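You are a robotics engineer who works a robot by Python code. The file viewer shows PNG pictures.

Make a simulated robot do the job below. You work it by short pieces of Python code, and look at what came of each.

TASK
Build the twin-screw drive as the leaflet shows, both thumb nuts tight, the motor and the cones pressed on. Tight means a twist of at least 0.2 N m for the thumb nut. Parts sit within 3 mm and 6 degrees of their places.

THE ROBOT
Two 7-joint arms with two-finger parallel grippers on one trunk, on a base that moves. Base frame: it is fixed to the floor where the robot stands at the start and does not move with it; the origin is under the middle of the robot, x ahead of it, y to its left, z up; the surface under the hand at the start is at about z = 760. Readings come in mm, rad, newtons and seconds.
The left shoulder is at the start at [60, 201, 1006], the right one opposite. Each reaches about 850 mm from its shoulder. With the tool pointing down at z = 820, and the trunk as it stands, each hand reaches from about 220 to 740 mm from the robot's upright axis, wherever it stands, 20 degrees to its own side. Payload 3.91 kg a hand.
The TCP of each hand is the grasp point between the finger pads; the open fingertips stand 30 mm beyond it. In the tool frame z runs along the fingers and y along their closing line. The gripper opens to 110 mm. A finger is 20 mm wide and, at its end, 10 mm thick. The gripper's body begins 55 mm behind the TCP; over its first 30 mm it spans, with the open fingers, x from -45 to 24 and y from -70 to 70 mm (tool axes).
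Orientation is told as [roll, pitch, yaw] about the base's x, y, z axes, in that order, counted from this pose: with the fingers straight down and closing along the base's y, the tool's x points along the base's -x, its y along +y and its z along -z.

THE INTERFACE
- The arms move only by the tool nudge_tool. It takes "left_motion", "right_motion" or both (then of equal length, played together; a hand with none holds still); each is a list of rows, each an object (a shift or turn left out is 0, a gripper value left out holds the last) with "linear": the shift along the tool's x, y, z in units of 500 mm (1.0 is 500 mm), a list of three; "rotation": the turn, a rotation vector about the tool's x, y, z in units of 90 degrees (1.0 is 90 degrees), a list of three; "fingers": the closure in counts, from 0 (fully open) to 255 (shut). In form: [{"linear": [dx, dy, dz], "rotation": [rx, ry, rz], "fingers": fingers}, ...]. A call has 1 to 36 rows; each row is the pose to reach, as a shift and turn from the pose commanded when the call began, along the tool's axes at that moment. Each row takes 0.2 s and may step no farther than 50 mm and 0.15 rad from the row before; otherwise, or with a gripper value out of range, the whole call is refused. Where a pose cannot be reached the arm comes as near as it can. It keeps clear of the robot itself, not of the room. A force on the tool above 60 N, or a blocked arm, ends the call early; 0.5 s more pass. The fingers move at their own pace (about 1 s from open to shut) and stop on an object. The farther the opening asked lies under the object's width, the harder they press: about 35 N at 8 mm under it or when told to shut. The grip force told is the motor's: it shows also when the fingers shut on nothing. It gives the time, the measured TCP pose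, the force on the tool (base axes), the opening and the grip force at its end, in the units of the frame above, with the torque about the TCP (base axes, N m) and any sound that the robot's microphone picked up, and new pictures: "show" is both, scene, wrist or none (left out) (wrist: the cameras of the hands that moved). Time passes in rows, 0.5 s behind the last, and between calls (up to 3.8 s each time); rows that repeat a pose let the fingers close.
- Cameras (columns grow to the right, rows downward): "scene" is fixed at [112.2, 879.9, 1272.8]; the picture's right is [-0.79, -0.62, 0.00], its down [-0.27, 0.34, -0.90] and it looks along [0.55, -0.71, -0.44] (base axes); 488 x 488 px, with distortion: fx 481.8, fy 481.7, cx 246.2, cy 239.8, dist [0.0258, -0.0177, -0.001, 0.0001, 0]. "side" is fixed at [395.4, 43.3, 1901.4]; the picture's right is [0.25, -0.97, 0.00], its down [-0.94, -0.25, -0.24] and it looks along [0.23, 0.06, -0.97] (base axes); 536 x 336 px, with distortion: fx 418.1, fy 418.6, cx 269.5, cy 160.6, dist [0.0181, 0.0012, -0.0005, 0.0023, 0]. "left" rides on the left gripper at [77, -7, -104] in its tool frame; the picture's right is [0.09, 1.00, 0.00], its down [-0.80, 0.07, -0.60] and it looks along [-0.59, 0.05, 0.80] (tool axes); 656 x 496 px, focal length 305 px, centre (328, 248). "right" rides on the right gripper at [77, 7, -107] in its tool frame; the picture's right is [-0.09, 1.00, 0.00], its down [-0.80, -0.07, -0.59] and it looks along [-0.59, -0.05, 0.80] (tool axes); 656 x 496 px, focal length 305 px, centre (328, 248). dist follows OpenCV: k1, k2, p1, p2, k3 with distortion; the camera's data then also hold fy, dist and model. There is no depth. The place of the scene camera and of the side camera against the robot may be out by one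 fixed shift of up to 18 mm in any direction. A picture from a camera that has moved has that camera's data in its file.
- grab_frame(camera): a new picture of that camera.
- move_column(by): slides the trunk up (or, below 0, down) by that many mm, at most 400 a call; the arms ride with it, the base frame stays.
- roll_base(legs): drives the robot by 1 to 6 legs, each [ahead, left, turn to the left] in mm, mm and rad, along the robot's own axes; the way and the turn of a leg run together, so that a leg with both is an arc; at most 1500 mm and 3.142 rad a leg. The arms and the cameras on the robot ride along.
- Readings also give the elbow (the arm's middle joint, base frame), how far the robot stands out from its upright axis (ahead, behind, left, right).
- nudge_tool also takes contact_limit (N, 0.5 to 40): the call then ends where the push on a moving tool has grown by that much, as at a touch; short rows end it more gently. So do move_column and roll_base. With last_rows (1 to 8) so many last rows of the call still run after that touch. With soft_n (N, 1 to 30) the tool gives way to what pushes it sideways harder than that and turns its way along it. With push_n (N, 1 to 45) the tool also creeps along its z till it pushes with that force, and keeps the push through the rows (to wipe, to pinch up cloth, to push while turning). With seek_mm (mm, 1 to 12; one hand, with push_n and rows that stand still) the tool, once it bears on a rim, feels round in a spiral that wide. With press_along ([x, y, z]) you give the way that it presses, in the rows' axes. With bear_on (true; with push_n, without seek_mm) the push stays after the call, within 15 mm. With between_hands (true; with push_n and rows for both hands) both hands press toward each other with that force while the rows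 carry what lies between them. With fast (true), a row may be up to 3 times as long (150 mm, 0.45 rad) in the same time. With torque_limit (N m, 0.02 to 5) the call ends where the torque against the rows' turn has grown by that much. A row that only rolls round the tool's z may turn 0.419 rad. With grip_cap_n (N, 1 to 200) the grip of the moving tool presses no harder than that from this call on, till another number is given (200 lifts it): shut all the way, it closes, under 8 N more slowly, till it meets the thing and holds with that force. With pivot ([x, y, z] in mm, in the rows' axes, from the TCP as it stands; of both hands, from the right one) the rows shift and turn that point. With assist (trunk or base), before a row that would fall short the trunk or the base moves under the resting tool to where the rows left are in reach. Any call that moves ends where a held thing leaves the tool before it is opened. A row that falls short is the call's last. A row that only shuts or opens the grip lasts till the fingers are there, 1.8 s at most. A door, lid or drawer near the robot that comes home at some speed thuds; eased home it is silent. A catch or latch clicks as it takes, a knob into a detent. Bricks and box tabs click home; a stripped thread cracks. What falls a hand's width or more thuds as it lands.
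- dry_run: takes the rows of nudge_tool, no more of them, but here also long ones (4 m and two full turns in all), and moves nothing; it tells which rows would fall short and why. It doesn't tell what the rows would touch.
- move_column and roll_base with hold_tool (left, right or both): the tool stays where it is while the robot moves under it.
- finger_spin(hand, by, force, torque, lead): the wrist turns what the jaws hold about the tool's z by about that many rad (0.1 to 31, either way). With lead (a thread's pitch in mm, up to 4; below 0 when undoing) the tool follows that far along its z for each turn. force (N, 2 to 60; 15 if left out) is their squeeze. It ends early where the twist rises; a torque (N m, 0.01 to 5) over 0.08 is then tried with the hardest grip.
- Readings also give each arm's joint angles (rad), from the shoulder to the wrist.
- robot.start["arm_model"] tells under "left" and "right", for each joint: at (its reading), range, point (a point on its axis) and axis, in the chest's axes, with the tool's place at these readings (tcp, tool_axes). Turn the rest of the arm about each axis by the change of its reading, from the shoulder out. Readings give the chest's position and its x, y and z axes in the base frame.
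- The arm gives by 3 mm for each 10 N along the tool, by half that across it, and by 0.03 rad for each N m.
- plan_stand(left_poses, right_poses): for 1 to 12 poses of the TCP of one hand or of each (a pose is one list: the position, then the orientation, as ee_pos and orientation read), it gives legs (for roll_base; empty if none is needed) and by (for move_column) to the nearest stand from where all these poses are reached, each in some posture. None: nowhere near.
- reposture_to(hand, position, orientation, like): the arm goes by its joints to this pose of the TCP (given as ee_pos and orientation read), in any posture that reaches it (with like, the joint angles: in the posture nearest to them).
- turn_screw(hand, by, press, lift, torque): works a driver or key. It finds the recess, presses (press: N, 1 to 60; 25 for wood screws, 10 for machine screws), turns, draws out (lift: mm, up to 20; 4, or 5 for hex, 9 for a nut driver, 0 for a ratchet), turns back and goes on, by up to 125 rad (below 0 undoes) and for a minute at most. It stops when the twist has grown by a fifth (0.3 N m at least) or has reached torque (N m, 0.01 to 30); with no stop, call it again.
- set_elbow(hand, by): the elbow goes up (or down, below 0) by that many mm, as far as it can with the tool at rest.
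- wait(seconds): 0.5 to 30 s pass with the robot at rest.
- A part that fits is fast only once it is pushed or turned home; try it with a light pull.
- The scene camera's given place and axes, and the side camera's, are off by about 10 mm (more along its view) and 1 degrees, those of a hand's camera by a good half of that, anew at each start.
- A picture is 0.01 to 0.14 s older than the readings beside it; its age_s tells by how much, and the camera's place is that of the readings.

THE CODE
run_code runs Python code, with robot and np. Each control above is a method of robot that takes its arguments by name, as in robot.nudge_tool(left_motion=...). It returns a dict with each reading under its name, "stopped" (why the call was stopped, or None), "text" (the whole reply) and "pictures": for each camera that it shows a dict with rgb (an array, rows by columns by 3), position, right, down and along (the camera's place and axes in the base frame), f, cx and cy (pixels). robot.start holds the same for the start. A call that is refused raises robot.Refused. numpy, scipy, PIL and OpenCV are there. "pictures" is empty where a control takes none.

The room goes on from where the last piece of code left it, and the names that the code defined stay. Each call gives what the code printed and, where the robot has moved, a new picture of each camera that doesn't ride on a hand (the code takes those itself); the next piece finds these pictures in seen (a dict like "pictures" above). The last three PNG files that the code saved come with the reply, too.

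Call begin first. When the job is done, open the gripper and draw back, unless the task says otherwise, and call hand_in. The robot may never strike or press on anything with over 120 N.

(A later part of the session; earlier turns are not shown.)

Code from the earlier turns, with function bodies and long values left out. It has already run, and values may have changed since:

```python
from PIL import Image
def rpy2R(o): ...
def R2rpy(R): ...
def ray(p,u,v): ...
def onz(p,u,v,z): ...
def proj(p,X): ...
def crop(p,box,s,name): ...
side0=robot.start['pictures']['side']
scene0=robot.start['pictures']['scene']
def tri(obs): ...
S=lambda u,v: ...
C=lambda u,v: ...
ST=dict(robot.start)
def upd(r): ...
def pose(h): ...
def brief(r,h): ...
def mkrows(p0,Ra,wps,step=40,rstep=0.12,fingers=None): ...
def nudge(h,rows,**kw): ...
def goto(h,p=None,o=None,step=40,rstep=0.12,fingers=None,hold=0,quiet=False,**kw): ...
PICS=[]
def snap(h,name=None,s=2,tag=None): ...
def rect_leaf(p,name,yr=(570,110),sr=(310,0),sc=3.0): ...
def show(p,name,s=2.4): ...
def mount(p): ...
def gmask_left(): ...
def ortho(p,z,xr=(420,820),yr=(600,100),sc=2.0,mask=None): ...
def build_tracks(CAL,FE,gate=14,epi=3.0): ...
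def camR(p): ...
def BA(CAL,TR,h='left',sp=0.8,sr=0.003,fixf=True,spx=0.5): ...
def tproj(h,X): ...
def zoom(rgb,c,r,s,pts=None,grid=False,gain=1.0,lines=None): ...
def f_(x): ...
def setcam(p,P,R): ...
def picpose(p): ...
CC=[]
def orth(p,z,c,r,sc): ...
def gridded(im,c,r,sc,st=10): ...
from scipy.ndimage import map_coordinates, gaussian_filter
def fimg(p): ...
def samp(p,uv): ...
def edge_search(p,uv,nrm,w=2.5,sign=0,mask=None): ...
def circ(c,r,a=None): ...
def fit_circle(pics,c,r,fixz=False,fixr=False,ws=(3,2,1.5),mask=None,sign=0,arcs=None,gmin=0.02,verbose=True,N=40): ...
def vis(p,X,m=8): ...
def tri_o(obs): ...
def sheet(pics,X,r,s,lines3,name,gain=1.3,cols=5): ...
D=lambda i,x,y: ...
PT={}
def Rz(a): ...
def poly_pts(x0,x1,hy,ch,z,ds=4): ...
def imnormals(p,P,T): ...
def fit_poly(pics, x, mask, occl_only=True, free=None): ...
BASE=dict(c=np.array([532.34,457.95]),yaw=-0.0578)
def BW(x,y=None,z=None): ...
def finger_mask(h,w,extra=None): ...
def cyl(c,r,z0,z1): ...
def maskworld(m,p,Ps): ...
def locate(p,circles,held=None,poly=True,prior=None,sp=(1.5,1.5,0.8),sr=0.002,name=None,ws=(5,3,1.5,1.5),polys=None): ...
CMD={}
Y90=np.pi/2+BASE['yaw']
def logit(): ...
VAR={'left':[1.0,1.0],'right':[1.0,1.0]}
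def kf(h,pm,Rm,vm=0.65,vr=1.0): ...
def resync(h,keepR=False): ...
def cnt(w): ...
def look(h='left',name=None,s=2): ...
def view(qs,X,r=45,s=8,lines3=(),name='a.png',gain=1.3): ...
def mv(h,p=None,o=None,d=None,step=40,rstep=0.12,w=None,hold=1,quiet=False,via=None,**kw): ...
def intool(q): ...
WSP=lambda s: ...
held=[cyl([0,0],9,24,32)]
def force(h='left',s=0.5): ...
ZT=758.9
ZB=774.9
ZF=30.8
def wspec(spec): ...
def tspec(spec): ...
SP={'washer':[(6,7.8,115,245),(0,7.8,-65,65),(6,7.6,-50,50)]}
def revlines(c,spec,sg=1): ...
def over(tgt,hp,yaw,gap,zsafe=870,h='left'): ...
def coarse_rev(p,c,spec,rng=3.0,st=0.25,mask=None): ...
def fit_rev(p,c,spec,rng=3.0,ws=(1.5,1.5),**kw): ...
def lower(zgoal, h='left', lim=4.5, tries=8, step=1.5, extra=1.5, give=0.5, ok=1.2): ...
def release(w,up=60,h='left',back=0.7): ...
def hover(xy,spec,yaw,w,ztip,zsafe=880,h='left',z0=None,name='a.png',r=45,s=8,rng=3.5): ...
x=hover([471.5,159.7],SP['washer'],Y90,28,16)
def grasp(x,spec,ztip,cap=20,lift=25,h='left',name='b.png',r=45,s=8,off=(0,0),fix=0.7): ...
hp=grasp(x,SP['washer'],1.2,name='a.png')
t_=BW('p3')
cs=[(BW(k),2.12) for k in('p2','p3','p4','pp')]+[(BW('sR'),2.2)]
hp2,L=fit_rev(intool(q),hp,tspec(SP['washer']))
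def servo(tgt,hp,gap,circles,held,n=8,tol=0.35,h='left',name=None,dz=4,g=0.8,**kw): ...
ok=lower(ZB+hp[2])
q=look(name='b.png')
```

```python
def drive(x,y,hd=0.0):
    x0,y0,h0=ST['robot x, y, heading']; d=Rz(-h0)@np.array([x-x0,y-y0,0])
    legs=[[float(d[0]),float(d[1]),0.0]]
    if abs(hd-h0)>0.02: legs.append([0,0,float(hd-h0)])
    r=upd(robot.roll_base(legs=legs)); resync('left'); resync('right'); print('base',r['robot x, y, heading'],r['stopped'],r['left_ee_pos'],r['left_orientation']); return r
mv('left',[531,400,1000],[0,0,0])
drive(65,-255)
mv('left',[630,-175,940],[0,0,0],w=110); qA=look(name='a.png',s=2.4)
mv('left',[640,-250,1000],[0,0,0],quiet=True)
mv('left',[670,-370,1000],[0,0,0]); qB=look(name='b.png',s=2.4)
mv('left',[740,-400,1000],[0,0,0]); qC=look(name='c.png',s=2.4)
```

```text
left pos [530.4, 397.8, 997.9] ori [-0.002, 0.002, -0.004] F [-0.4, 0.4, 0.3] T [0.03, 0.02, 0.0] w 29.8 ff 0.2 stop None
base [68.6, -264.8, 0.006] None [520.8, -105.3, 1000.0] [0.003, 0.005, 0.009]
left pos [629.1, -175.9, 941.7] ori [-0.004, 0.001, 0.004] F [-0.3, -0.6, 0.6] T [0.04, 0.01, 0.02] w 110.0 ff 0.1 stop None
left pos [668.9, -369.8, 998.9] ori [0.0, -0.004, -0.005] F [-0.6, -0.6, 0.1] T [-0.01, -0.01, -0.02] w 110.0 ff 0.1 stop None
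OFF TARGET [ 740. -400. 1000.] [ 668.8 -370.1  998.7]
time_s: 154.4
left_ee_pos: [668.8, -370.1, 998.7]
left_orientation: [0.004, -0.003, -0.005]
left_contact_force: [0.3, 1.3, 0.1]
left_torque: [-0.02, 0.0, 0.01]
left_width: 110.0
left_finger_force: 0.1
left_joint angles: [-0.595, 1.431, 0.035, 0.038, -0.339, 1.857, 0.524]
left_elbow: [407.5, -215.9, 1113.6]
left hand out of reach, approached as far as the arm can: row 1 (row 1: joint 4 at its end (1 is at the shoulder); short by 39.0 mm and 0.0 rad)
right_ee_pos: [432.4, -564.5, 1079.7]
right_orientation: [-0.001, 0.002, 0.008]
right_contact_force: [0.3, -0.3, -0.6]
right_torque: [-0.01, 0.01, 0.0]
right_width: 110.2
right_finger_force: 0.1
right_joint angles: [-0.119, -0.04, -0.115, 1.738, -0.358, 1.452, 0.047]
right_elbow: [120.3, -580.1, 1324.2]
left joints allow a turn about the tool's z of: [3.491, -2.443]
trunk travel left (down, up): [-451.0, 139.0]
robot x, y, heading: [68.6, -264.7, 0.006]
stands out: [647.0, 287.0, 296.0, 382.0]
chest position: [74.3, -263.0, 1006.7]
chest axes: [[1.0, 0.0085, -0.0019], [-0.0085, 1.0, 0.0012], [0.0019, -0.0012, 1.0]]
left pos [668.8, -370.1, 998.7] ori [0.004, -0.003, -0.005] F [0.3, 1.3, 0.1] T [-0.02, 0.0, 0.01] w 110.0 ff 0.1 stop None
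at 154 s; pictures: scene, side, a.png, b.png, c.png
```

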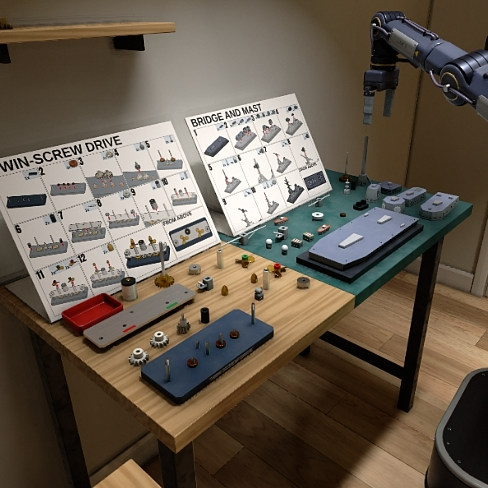

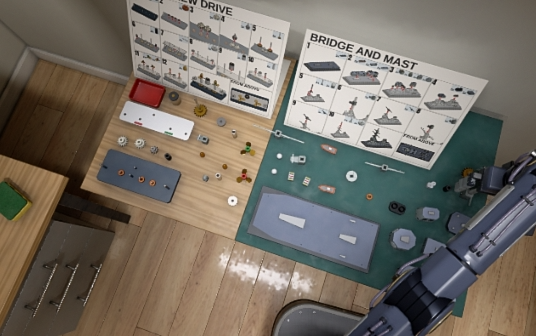

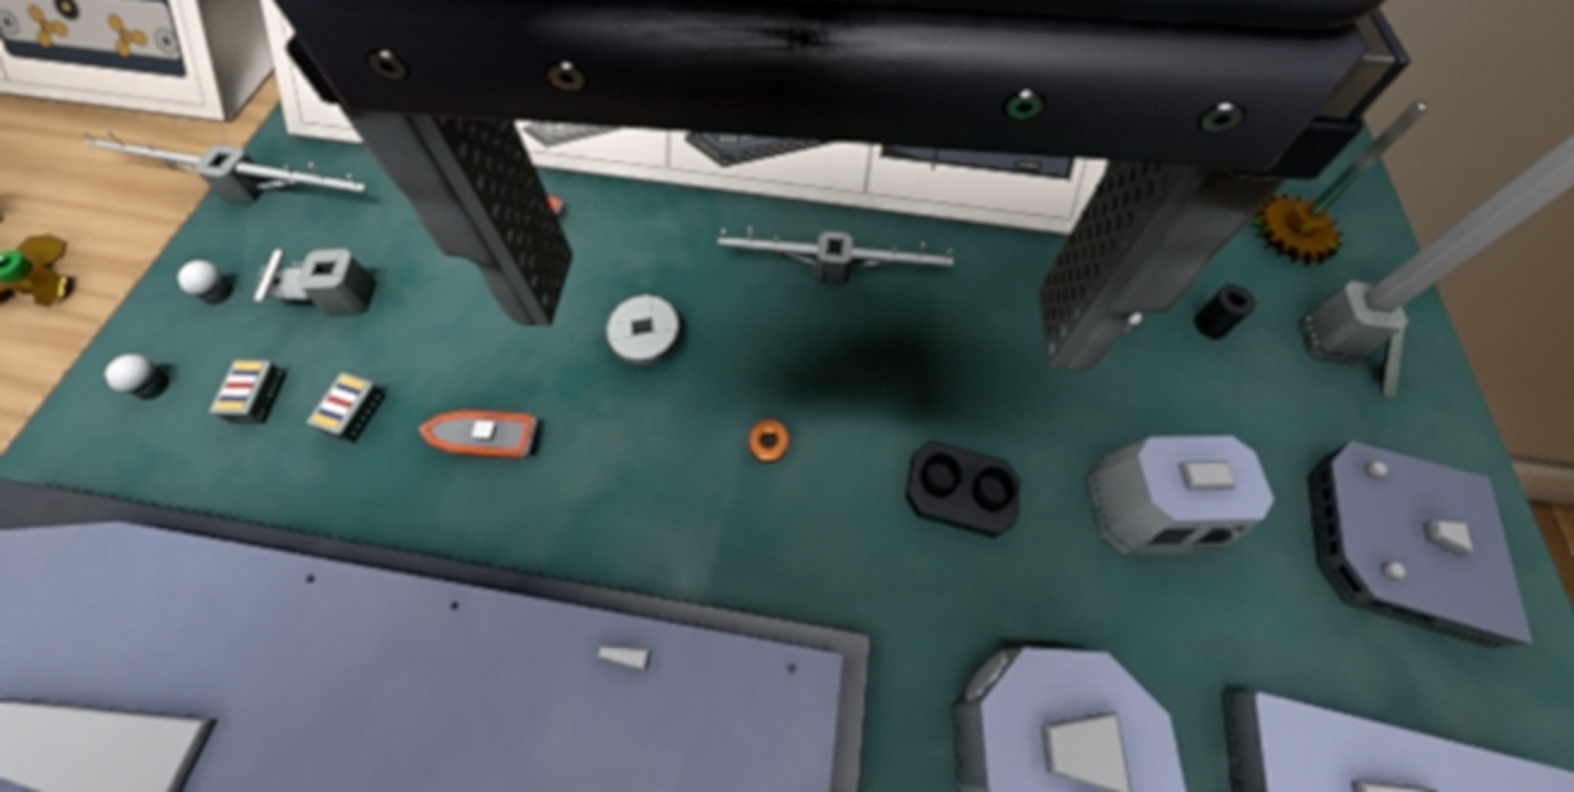

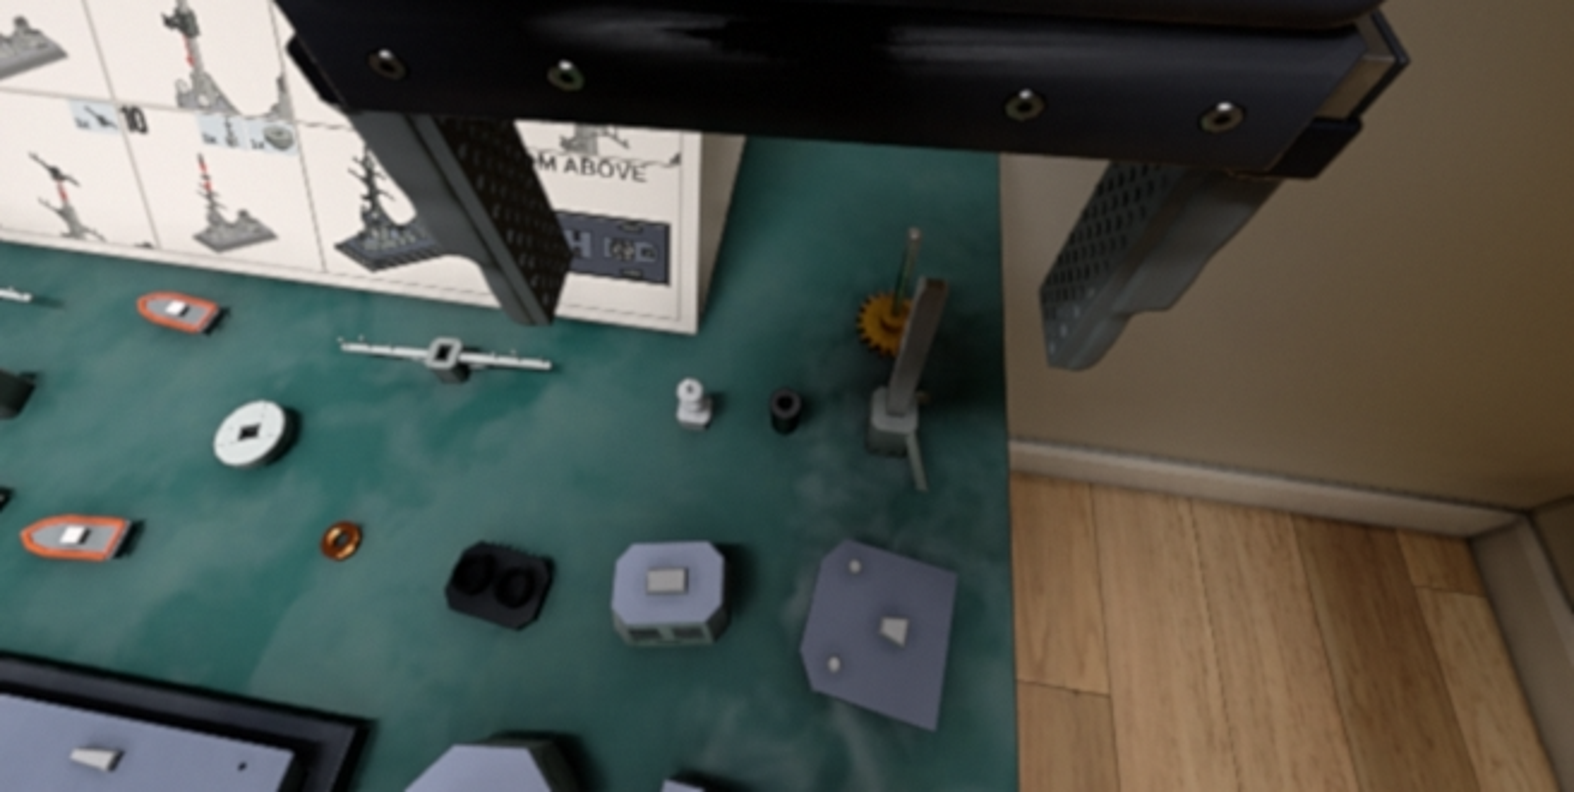

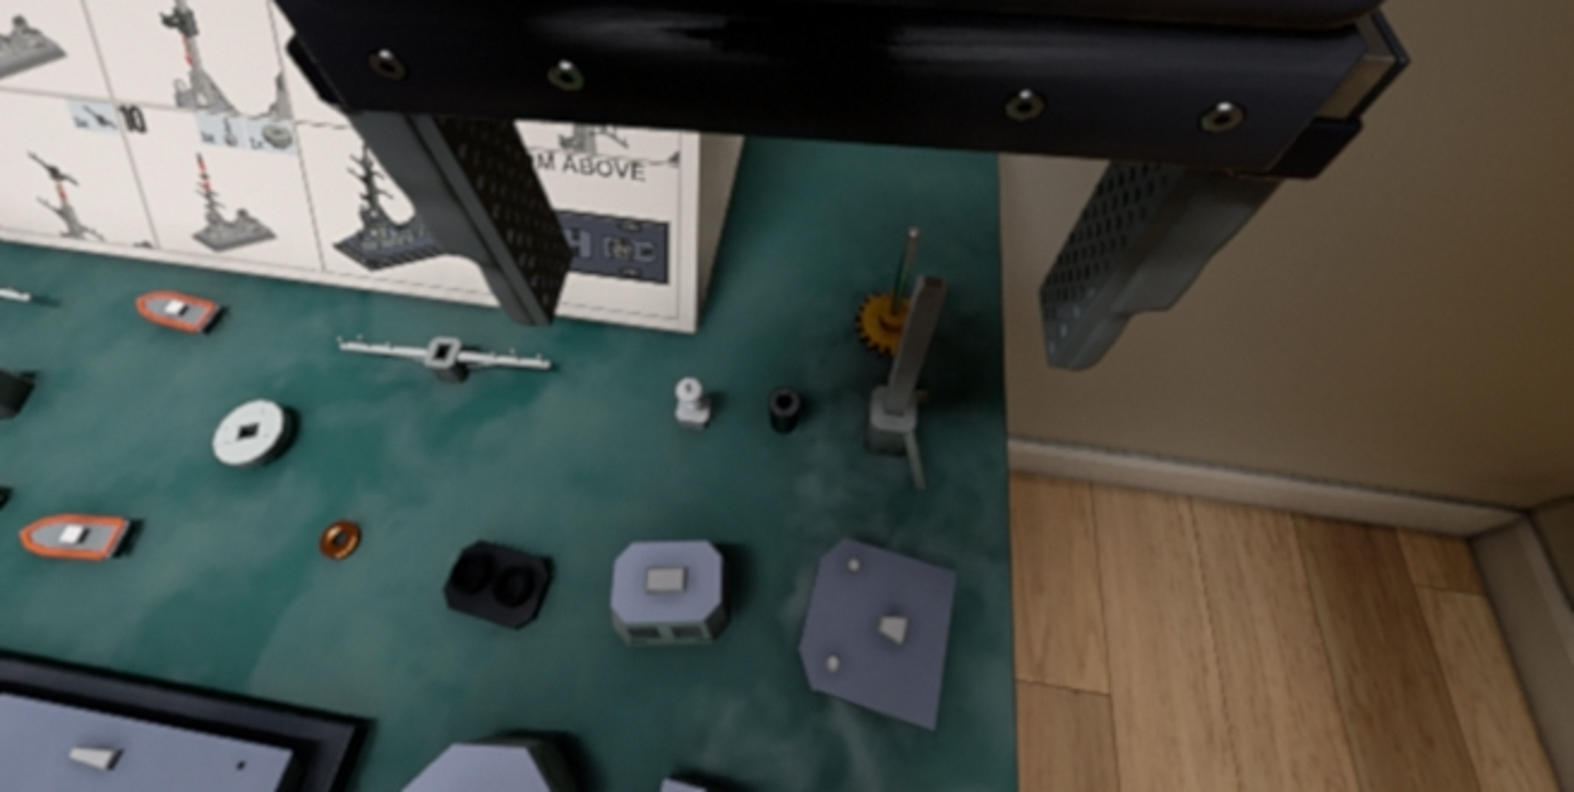

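```python
Dq=lambda q,x,y,s=2.4:(q,655.5-x/s,329.5-y/s)
for n,a,b in [('w4',(769,440),(341,540)),('spacer2',(1237,298),(787,402)),('shaft2 top',(1421,105),(915,233)),('mast collar',(1378,305),(897,412)),('antenna',(1135,319),(690,386))]:
    print(n,tri([Dq(qA,*a),Dq(qB,*b)]))
print('mast top',[onz(*Dq(qB,935,284),z).round() for z in(910,920,930,940)])
print('leaflet corner',onz(*Dq(qB,697,333),ZT))
mv('left',[640,-250,1000],[0,0,0],quiet=True)
w4=tri([Dq(qA,769,440),Dq(qB,341,540)])[0]
x=hover(w4[:2],SP['washer'],0.0,28,16,zsafe=940)
show(PICS[-1],'b.png',2)
```

```text
w4 (array([ 646.3, -164.1,  759.5]), array([1.6, 1.6]))
spacer2 (array([ 721.5, -361.6,  778. ]), array([1.3, 1.3]))
shaft2 top (array([ 777.2, -414.4,  847.2]), array([0.6, 0.6]))
mast collar (array([ 717.6, -413.2,  787.9]), array([1.3, 1.3]))
antenna (array([ 717.4, -315.9,  776. ]), array([7.2, 7.2]))
mast top [array([ 714., -411.,  910.]), array([ 708., -410.,  920.]), array([ 702., -408.,  930.]), array([ 696., -406.,  940.])]
leaflet corner [ 761.47314753 -309.506115    758.9       ]
left pos [645.3, -161.0, 802.8] ori [-0.006, 0.001, 0.001] F [-0.7, -0.3, 0.1] T [0.03, 0.01, 0.04] w 27.8 ff 0.0 stop None
  rev [ 646.5  -166.46  758.9 ] n 88 / 96 med 0.53
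at 161 s; pictures: scene, side, a.png, b.png
```

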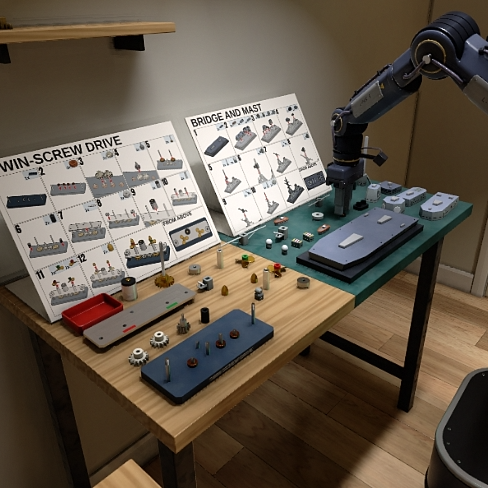

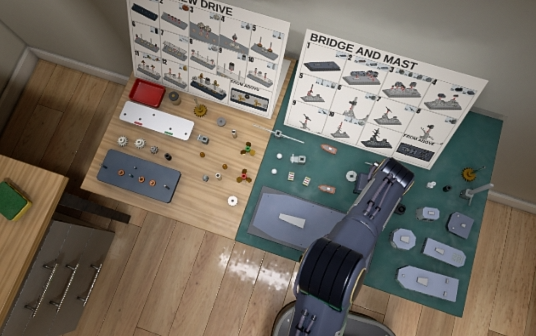

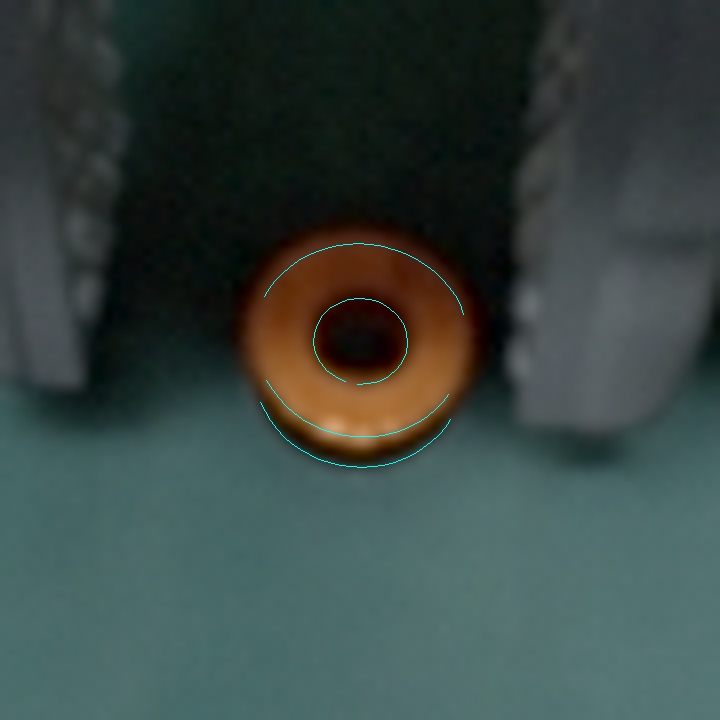

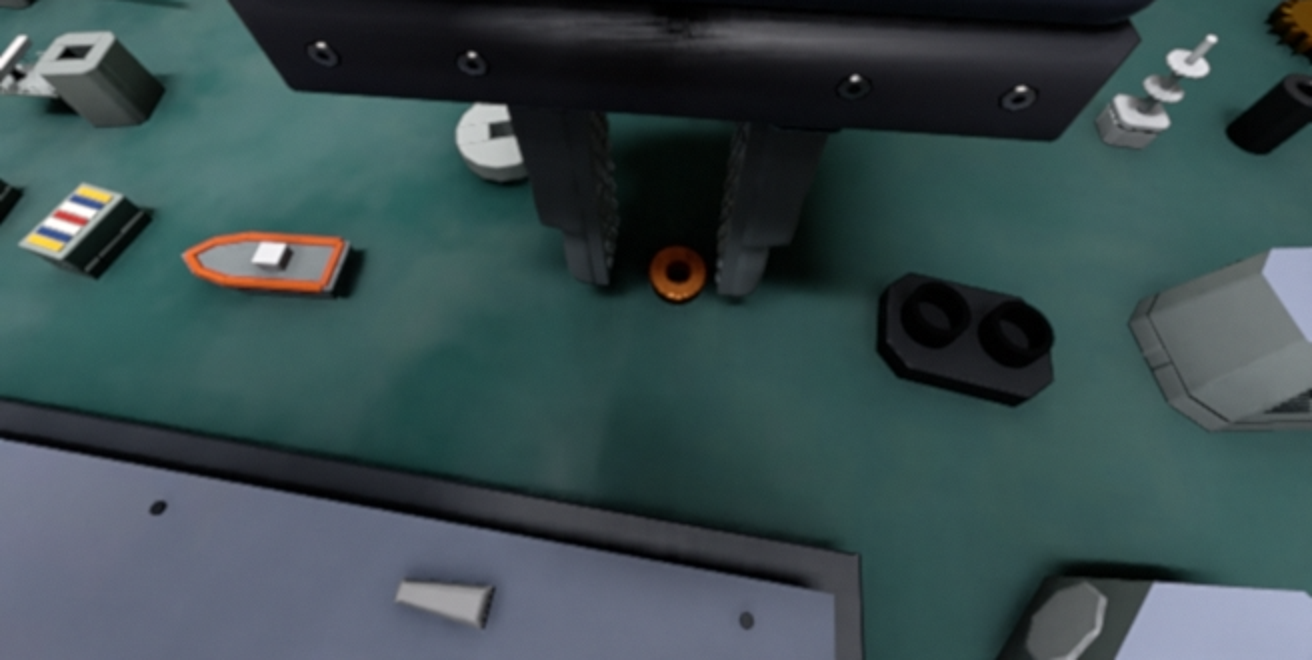

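```python
def settle(h='left',n=3):
    VAR[h][0]+=3; VAR[h][1]+=3
    for i in range(n):
        mv(h,d=[0,0,2 if i%2==0 else -2],quiet=True); look(h)
    print(CMD[h][0],R2rpy(CMD[h][1]))
settle()
mv('left',[646.5,-165.5,ZT+ZF+14],[0,0,0])
q=look(); x,L=fit_rev(q,[646.5,-165,ZT],SP['washer'],rng=4)
hp=grasp(x,SP['washer'],1.2,name='a.png'); print(hp)
```

```text
[ 646.16883402 -162.15060076  806.18535633] [-0.00569229  0.00168403  0.00216067]
left pos [646.8, -166.6, 803.5] ori [-0.002, -0.002, 0.002] F [0.0, -0.5, 0.6] T [0.02, -0.02, -0.01] w 28.0 ff 0.1 stop None
  rev [ 645.83 -164.24  758.9 ] n 76 / 96 med 0.47
left pos [646.2, -166.1, 789.8] ori [-0.002, -0.002, 0.0] F [1.3, 0.0, -0.2] T [0.0, 0.03, -0.01] w 28.0 ff 0.0 stop None
  rev [ 0.63  0.64 31.8 ] n 92 / 96 med 0.57
left pos [646.1, -165.3, 790.6] ori [0.002, 0.0, 0.002] F [0.3, 0.3, 2.6] T [0.01, -0.07, -0.04] w 14.7 ff 17.4 stop None
  rev [ 1.14  0.09 31.8 ] n 91 / 96 med 0.49
left pos [646.0, -165.6, 815.0] ori [0.002, 0.002, 0.002] F [-0.2, -0.6, -0.5] T [-0.02, 0.02, 0.02] w 14.7 ff 17.3 stop None
  rev [ 5.20e-01 -3.00e-02  3.18e+01] n 62 / 96 med 0.31
[8.28284322e-01 2.82430636e-02 3.17991719e+01]
at 168 s; pictures: scene, side, a.png
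```

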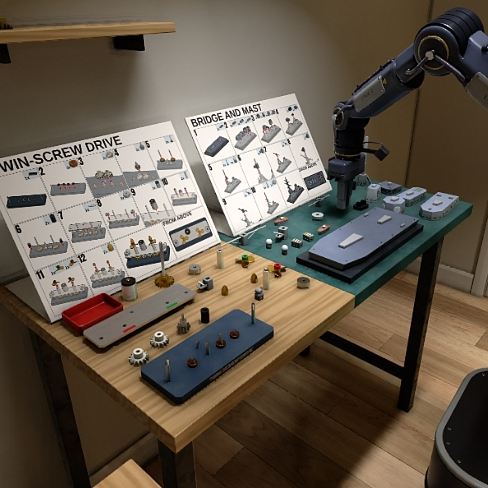

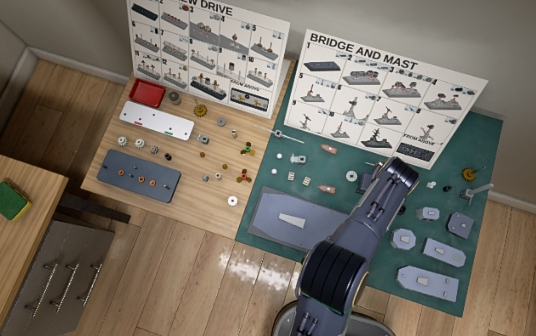

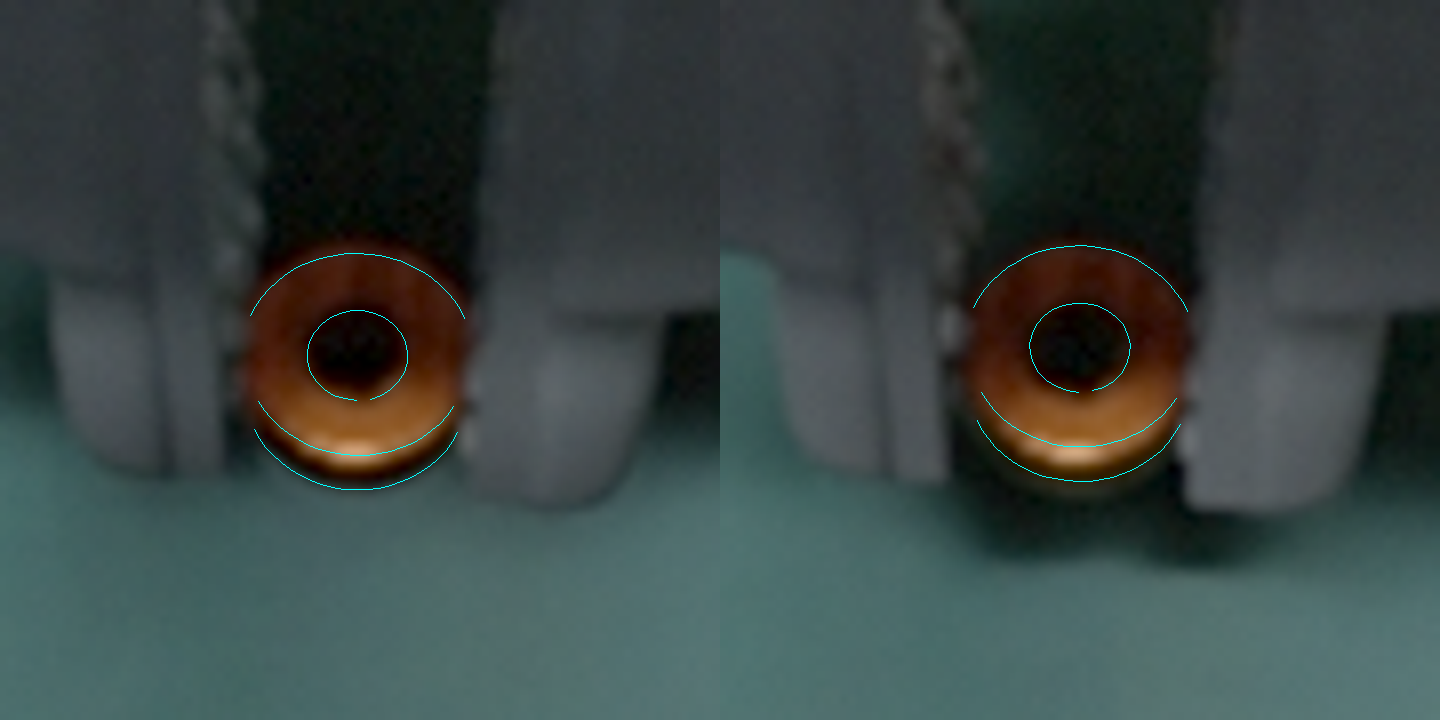

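```python
mv('left',d=[0,0,130],quiet=True)
mv('left',[520,-80,960],[0,0,0.6],quiet=True)
drive(90,250)
settle()
Y50=np.radians(50)+BASE['yaw']
t_=BW('p2'); over(t_,hp,Y50,20,880)
cs=[(BW(k),2.12) for k in('p1','p3','p4','pp')]+[(BW('sR'),2.2)]
q=locate(look(),cs,held,prior=CMD['left'],sr=0.004,name='b.png'); print(q['fit'],q['dx'])
hp2,L=fit_rev(intool(q),hp,tspec(SP['washer'])); view(intool(q),[0,0,35],gain=1.6,name='c.png',lines3=L);
```

```text
base [92.4, 254.0, 0.006] None [540.6, 431.1, 959.2] [0.003, -0.003, 0.596]
[540.61957761 431.62853799 961.81913165] [ 0.0039798  -0.00311139  0.59558782]
(78, 0.15) [1.51021696e-01 1.82709162e-01 7.02309928e-01 6.48388603e-04
 6.54922160e-04 3.95471126e-04]
  rev [ 1.23  0.16 31.8 ] n 81 / 96 med 0.34
at 178 s; pictures: scene, side, b.png, c.png
```

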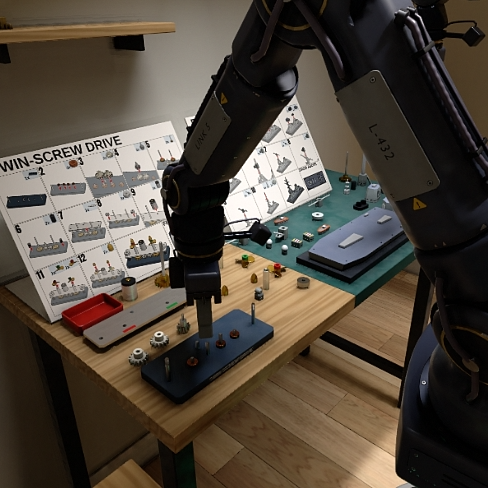

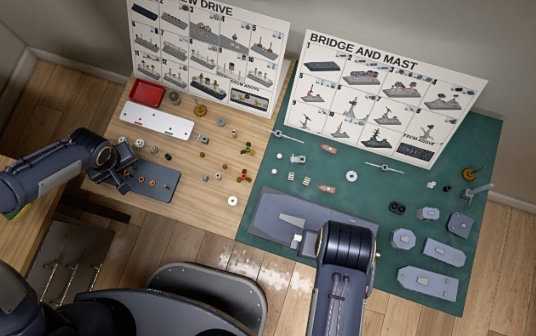

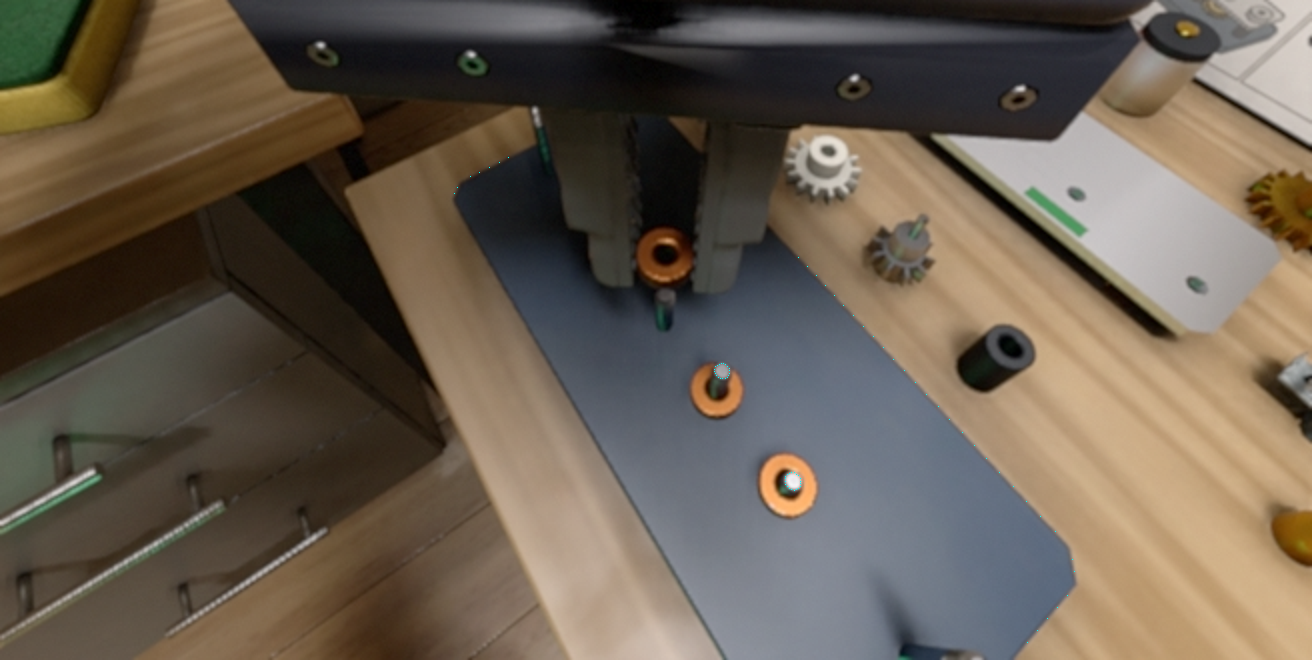

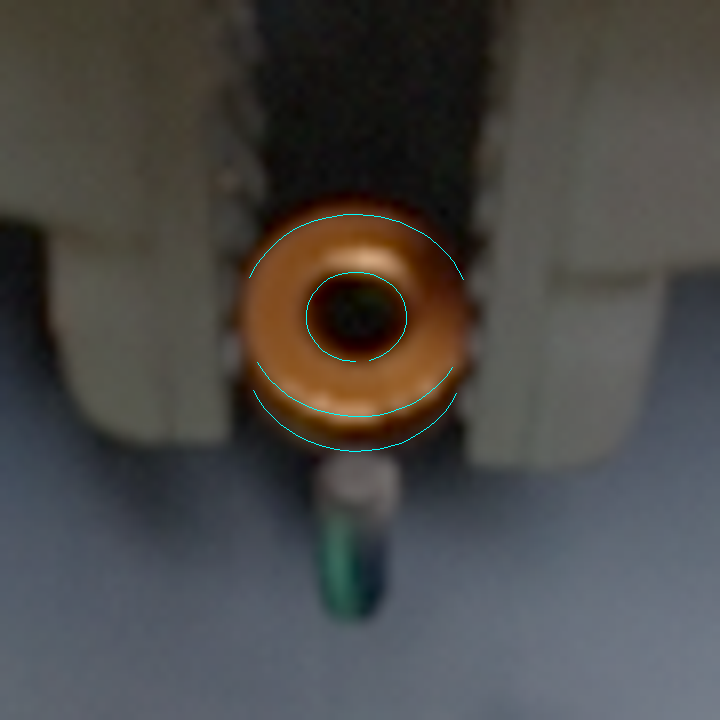

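```python
hp=np.array([0.75,0.1,31.8])
q=servo(t_,hp,2.5,cs[1:3],held,n=6,tol=0.4)
ok=lower(ZB+hp[2]); print(ok)
q=locate(look(),cs[1:3],held,prior=CMD['left'],sr=0.004); print(q['P'],q['P']+q['Rt']@hp-t_)
view(intool(q),[0,0,35],gain=1.6,name='a.png');
if ok:
    release(22)
    mv('left',[630,480,870],[0,0,0],w=110); qI=look(name='b.png',s=2.4)
```

```text
servo err [ -0.15  -0.25 -18.61] (78, 0.11) dx [0.23 0.26 0.52] tilt [0.0014 0.001  0.8144]
 servo err [-0.25  0.22 -7.34] (78, 0.16) dx [ 0.41 -0.02 -0.26] tilt [0.0026 0.0012 0.8145]
 servo err [-0.98  0.2  -3.12] (77, 0.16) dx [ 0.93 -0.   -0.26] tilt [0.0009 0.0011 0.8143]
 servo err [-0.22  0.3   0.32] (76, 0.18) dx [ 0.61 -0.29 -0.34] tilt [5.000e-04 7.000e-04 8.144e-01]
 lower: z 807.5 to go 0.8 F [-1.1 -1.4  1.9] stop w 14.7
True
[533.58676605 472.46434441 807.32965218] [-1.36069886e-01  1.72166554e-03 -2.13696501e+01]
left pos [533.7, 473.5, 808.3] ori [-0.004, -0.001, 0.812] F [0.0, -0.1, -0.1] T [0.01, 0.0, 0.02] w 22.2 ff 0.1 stop None
left pos [630.1, 479.4, 869.1] ori [0.005, 0.001, -0.002] F [1.0, -0.4, -0.4] T [0.01, 0.02, -0.03] w 110.1 ff 0.0 stop None
at 190 s; pictures: scene, side, a.png, b.png
```

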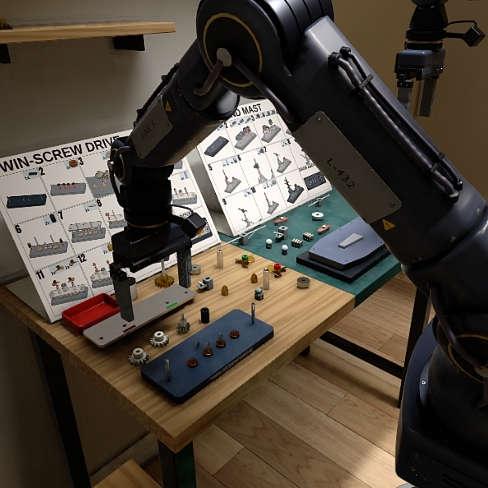

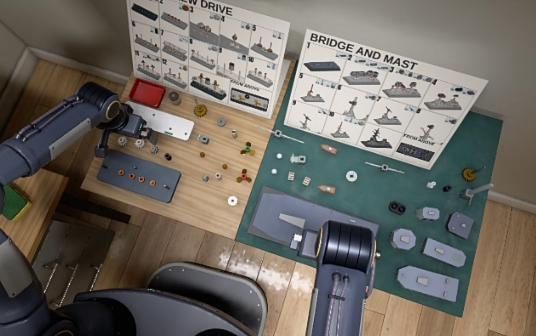

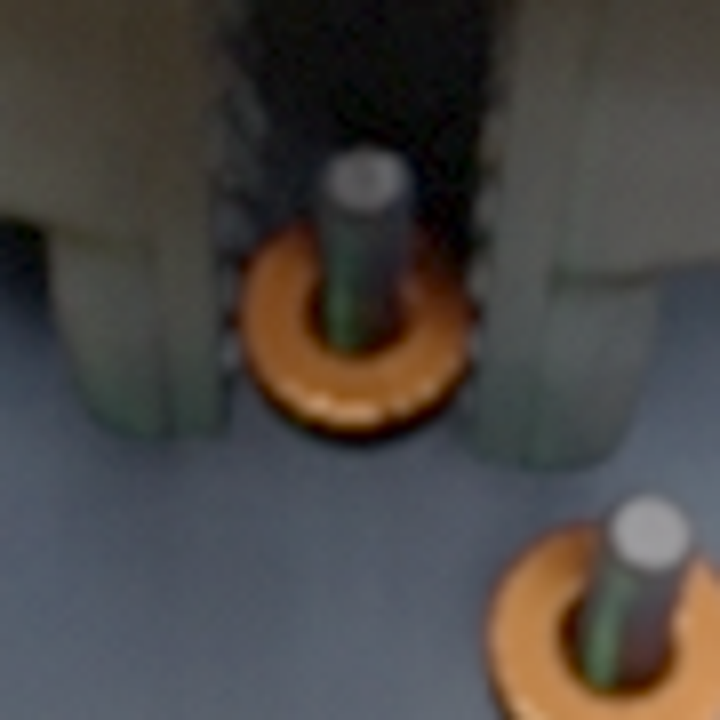

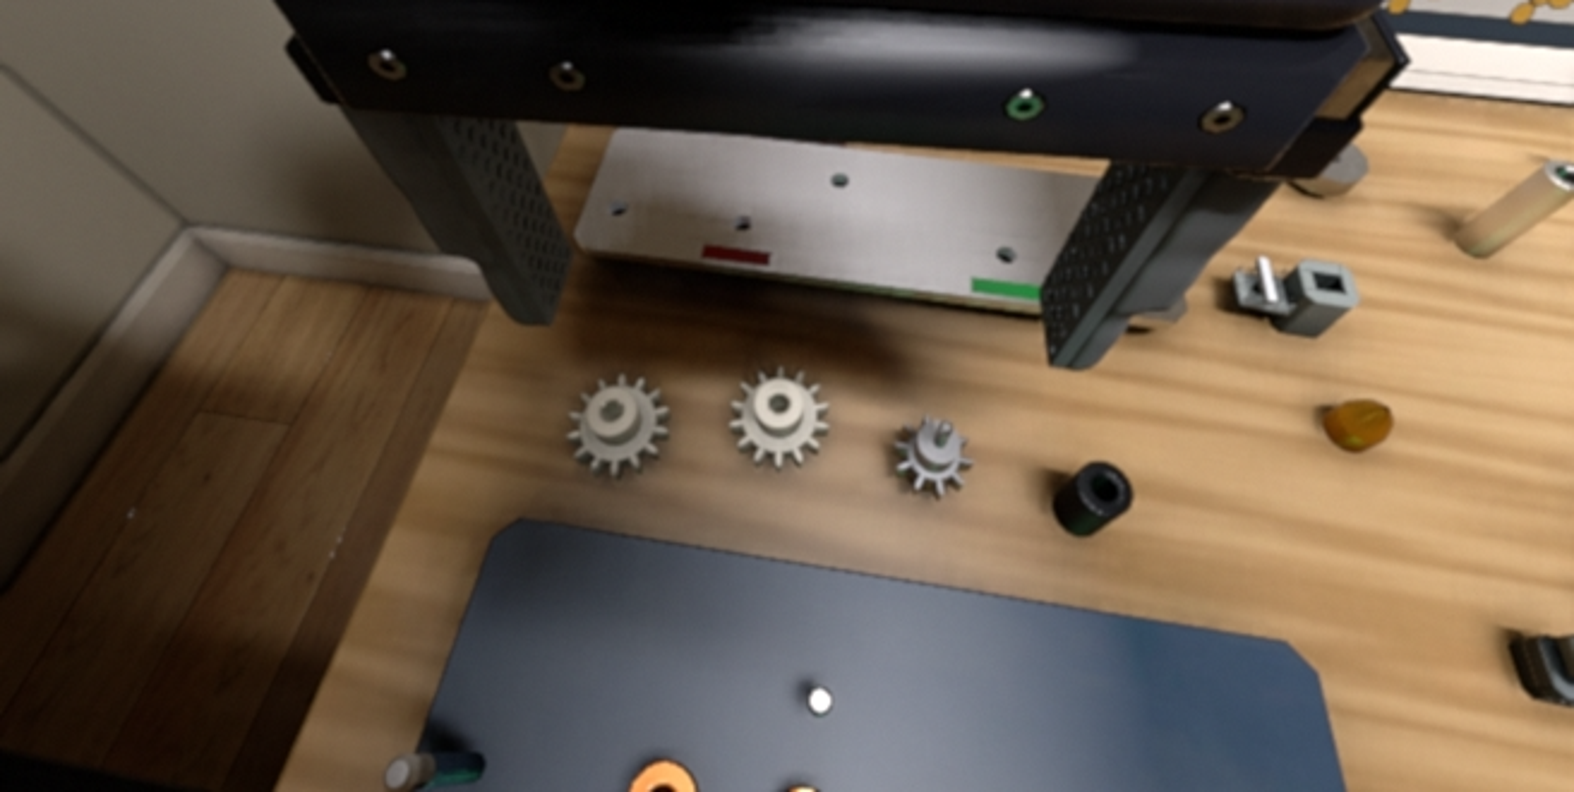

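```python
def polar(p,c,z,rs,n=360):
    a=np.linspace(0,2*np.pi,n,endpoint=False)
    P=np.stack([c[0]+rs[:,None]*np.cos(a),c[1]+rs[:,None]*np.sin(a),np.full((len(rs),n),z)],-1)
    uv=proj(p,P.reshape(-1,3)).reshape(len(rs),n,2); return samp(p,uv),uv
def zscan(pics,c,zs,rs,ch=2):
    out=[]
    for z in zs:
        A=[]
        for p in pics:
            a=polar(p,c,z,rs)[0][...,ch]; a=a-gaussian_filter(a,(0,12),mode='wrap'); A.append(a.ravel()/a.std())
        C_=np.corrcoef(A); out.append((C_.sum()-len(A))/(len(A)*(len(A)-1)))
    return np.round(out,2)
zs=np.arange(762,775,1.)
for k,rs in [('idler2',np.arange(12,16,.5)),('idler1',np.arange(12,16,.5)),('pinion',np.arange(8.5,12,.5))]:
    ps=[p for p in CC if vis(p,PT[k][:3],25)]
    print(k,dict(zip(zs,zscan(ps,PT[k],zs,rs))))
c2=PT['idler2']; cp=PT['pinion']
Xs,e=tri([D(0,1008,240),D(16,968,272)]); print(Xs,e)
ims=[gridded(orth(p,767,c2,22,12),c2,22,12,5) for p in (qI,CC[16],CC[10])]
ims2=[gridded(orth(p,767,cp,22,12),cp,22,12,5) for p in (qI,CC[16],CC[10])]
Image.fromarray(np.vstack([np.hstack(ims),np.hstack(ims2)])).save('a.png')
```

```text
idler2 {np.float64(762.0): np.float64(0.27), np.float64(763.0): np.float64(0.42), np.float64(764.0): np.float64(0.58), np.float64(765.0): np.float64(0.71), np.float64(766.0): np.float64(0.76), np.float64(767.0): np.float64(0.71), np.float64(768.0): np.float64(0.57), np.float64(769.0): np.float64(0.39), np.float64(770.0): np.float64(0.23), np.float64(771.0): np.float64(0.12), np.float64(772.0): np.float64(0.06), np.float64(773.0): np.float64(0.02), np.float64(774.0): np.float64(0.01)}
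idler1 {np.float64(762.0): np.float64(0.25), np.float64(763.0): np.float64(0.4), np.float64(764.0): np.float64(0.57), np.float64(765.0): np.float64(0.72), np.float64(766.0): np.float64(0.78), np.float64(767.0): np.float64(0.75), np.float64(768.0): np.float64(0.62), np.float64(769.0): np.float64(0.44), np.float64(770.0): np.float64(0.26), np.float64(771.0): np.float64(0.12), np.float64(772.0): np.float64(0.05), np.float64(773.0): np.float64(0.01), np.float64(774.0): np.float64(-0.0)}
pinion {np.float64(762.0): np.float64(0.01), np.float64(763.0): np.float64(0.01), np.float64(764.0): np.float64(0.01), np.float64(765.0): np.float64(0.02), np.float64(766.0): np.float64(0.05), np.float64(767.0): np.float64(0.1), np.float64(768.0): np.float64(0.16), np.float64(769.0): np.float64(0.25), np.float64(770.0): np.float64(0.36), np.float64(771.0): np.float64(0.47), np.float64(772.0): np.float64(0.53), np.float64(773.0): np.float64(0.52), np.float64(774.0): np.float64(0.43)}
[766.5 352.8 764.4] [0.6 0.6]
at 190 s; pictures: a.png
```

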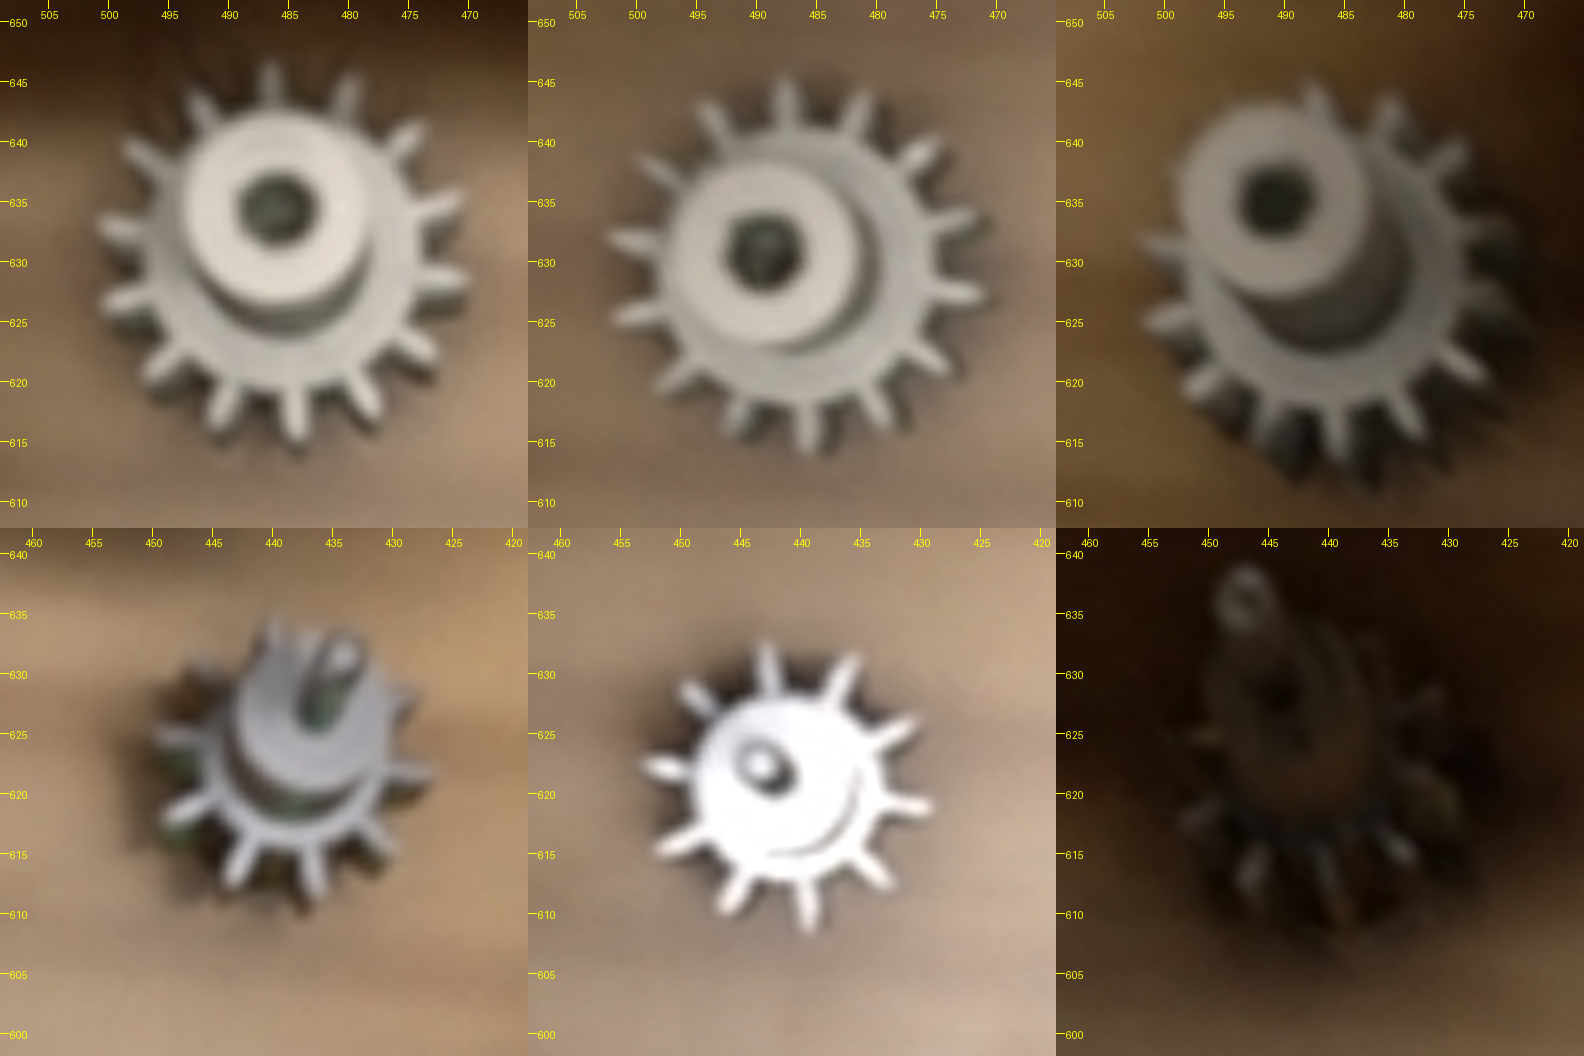

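```python
SP['idler']=[(17.1,7.5,120,240),(17.1,7.5,-65,65),(17.1,3.2,0,350,1)]
def phase(p,c,z,N,r0,r1,mask=None,occ=None,ch=None,arc=None,ret=False):
    rs=np.arange(r0,r1+.01,0.4); A,uv=polar(p,c,z,rs,720); a=np.linspace(0,2*np.pi,720,endpoint=False)
    g=A[...,2] if ch is None else A@np.array(ch,np.float32)
    ok=np.ones(g.shape,bool)
    if mask is not None: ok=mask[np.clip(uv[...,1].round().astype(int),0,495),np.clip(uv[...,0].round().astype(int),0,655)]>0
    if arc is not None:
        a_=np.arctan2(*(p['position'][:2]-c[:2])[::-1]); ok&=(np.abs((a-a_+np.pi)%(2*np.pi)-np.pi)<np.radians(arc))[None]
    s=720/N*0.7; w=ok.astype(float); m=gaussian_filter(g*w,(0,s),mode='wrap')/(gaussian_filter(w,(0,s),mode='wrap')+1e-6)
    d=(g-m)*w; zc=(d*np.exp(1j*N*a)).sum(); ph=np.angle(zc)/N
    return ph,abs(zc)/np.sqrt((d**2).sum()*w.sum()/2)
def teeth(c,z,N,ph,r0,r1): return [np.array([[c[0]+r*np.cos(ph+2*np.pi*k/N),c[1]+r*np.sin(ph+2*np.pi*k/N),z] for r in(r0,r1)]) for k in range(N)]
x=hover(PT['idler2'][:2],SP['idler'],Y90,28,26,zsafe=870)
hp=grasp(x,SP['idler'],9.0); print(hp)
heldI=[cyl([0,0],17,hp[2]-8,hp[2]+1),cyl([0,0],9,hp[2]-18,hp[2])]
t_=BW('p2'); over(t_,hp,Y90,16,880)
cs=[(BW(k),2.12) for k in('p3','p4','pp')]
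q=locate(look(),cs,heldI,prior=CMD['left'],sr=0.004,name='c.png'); print(q['fit'],q['dx'])
```

```text
left pos [631.6, 486.0, 816.7] ori [0.002, 0.004, 1.518] F [0.4, 0.1, 0.0] T [0.0, -0.04, 0.01] w 27.8 ff 0.1 stop None
  rev [628.81 487.53 758.9 ] n 68 / 68 med 0.24
left pos [628.4, 487.7, 798.9] ori [0.002, 0.004, 1.518] F [-0.5, -0.8, -0.1] T [0.0, 0.02, 0.01] w 27.8 ff 0.1 stop None
  rev [ 1.24 -0.3  40.04] n 68 / 68 med 0.21
  rev [ 0.17 -0.34 39.79] n 68 / 68 med 0.3
left pos [627.6, 486.1, 798.5] ori [-0.003, 0.005, 1.519] F [0.6, 0.0, -0.5] T [0.03, -0.02, 0.03] w 13.6 ff 19.2 stop None
  rev [-0.26 -0.09 39.75] n 64 / 68 med 0.24
left pos [629.5, 485.8, 824.4] ori [-0.004, 0.005, 1.519] F [0.3, -0.2, -0.2] T [0.01, 0.01, 0.0] w 13.6 ff 18.7 stop None
  rev [-0.04 -0.27 39.75] n 59 / 68 med 0.36
[-0.15024487 -0.17874463 39.7545171 ]
(115, 0.16) [ 3.09644713e-01  1.15282593e-01 -5.80906616e-01  2.22753388e-03
  5.01559073e-04 -5.56019838e-04]
at 203 s; pictures: scene, side, a.png, b.png, c.png
```

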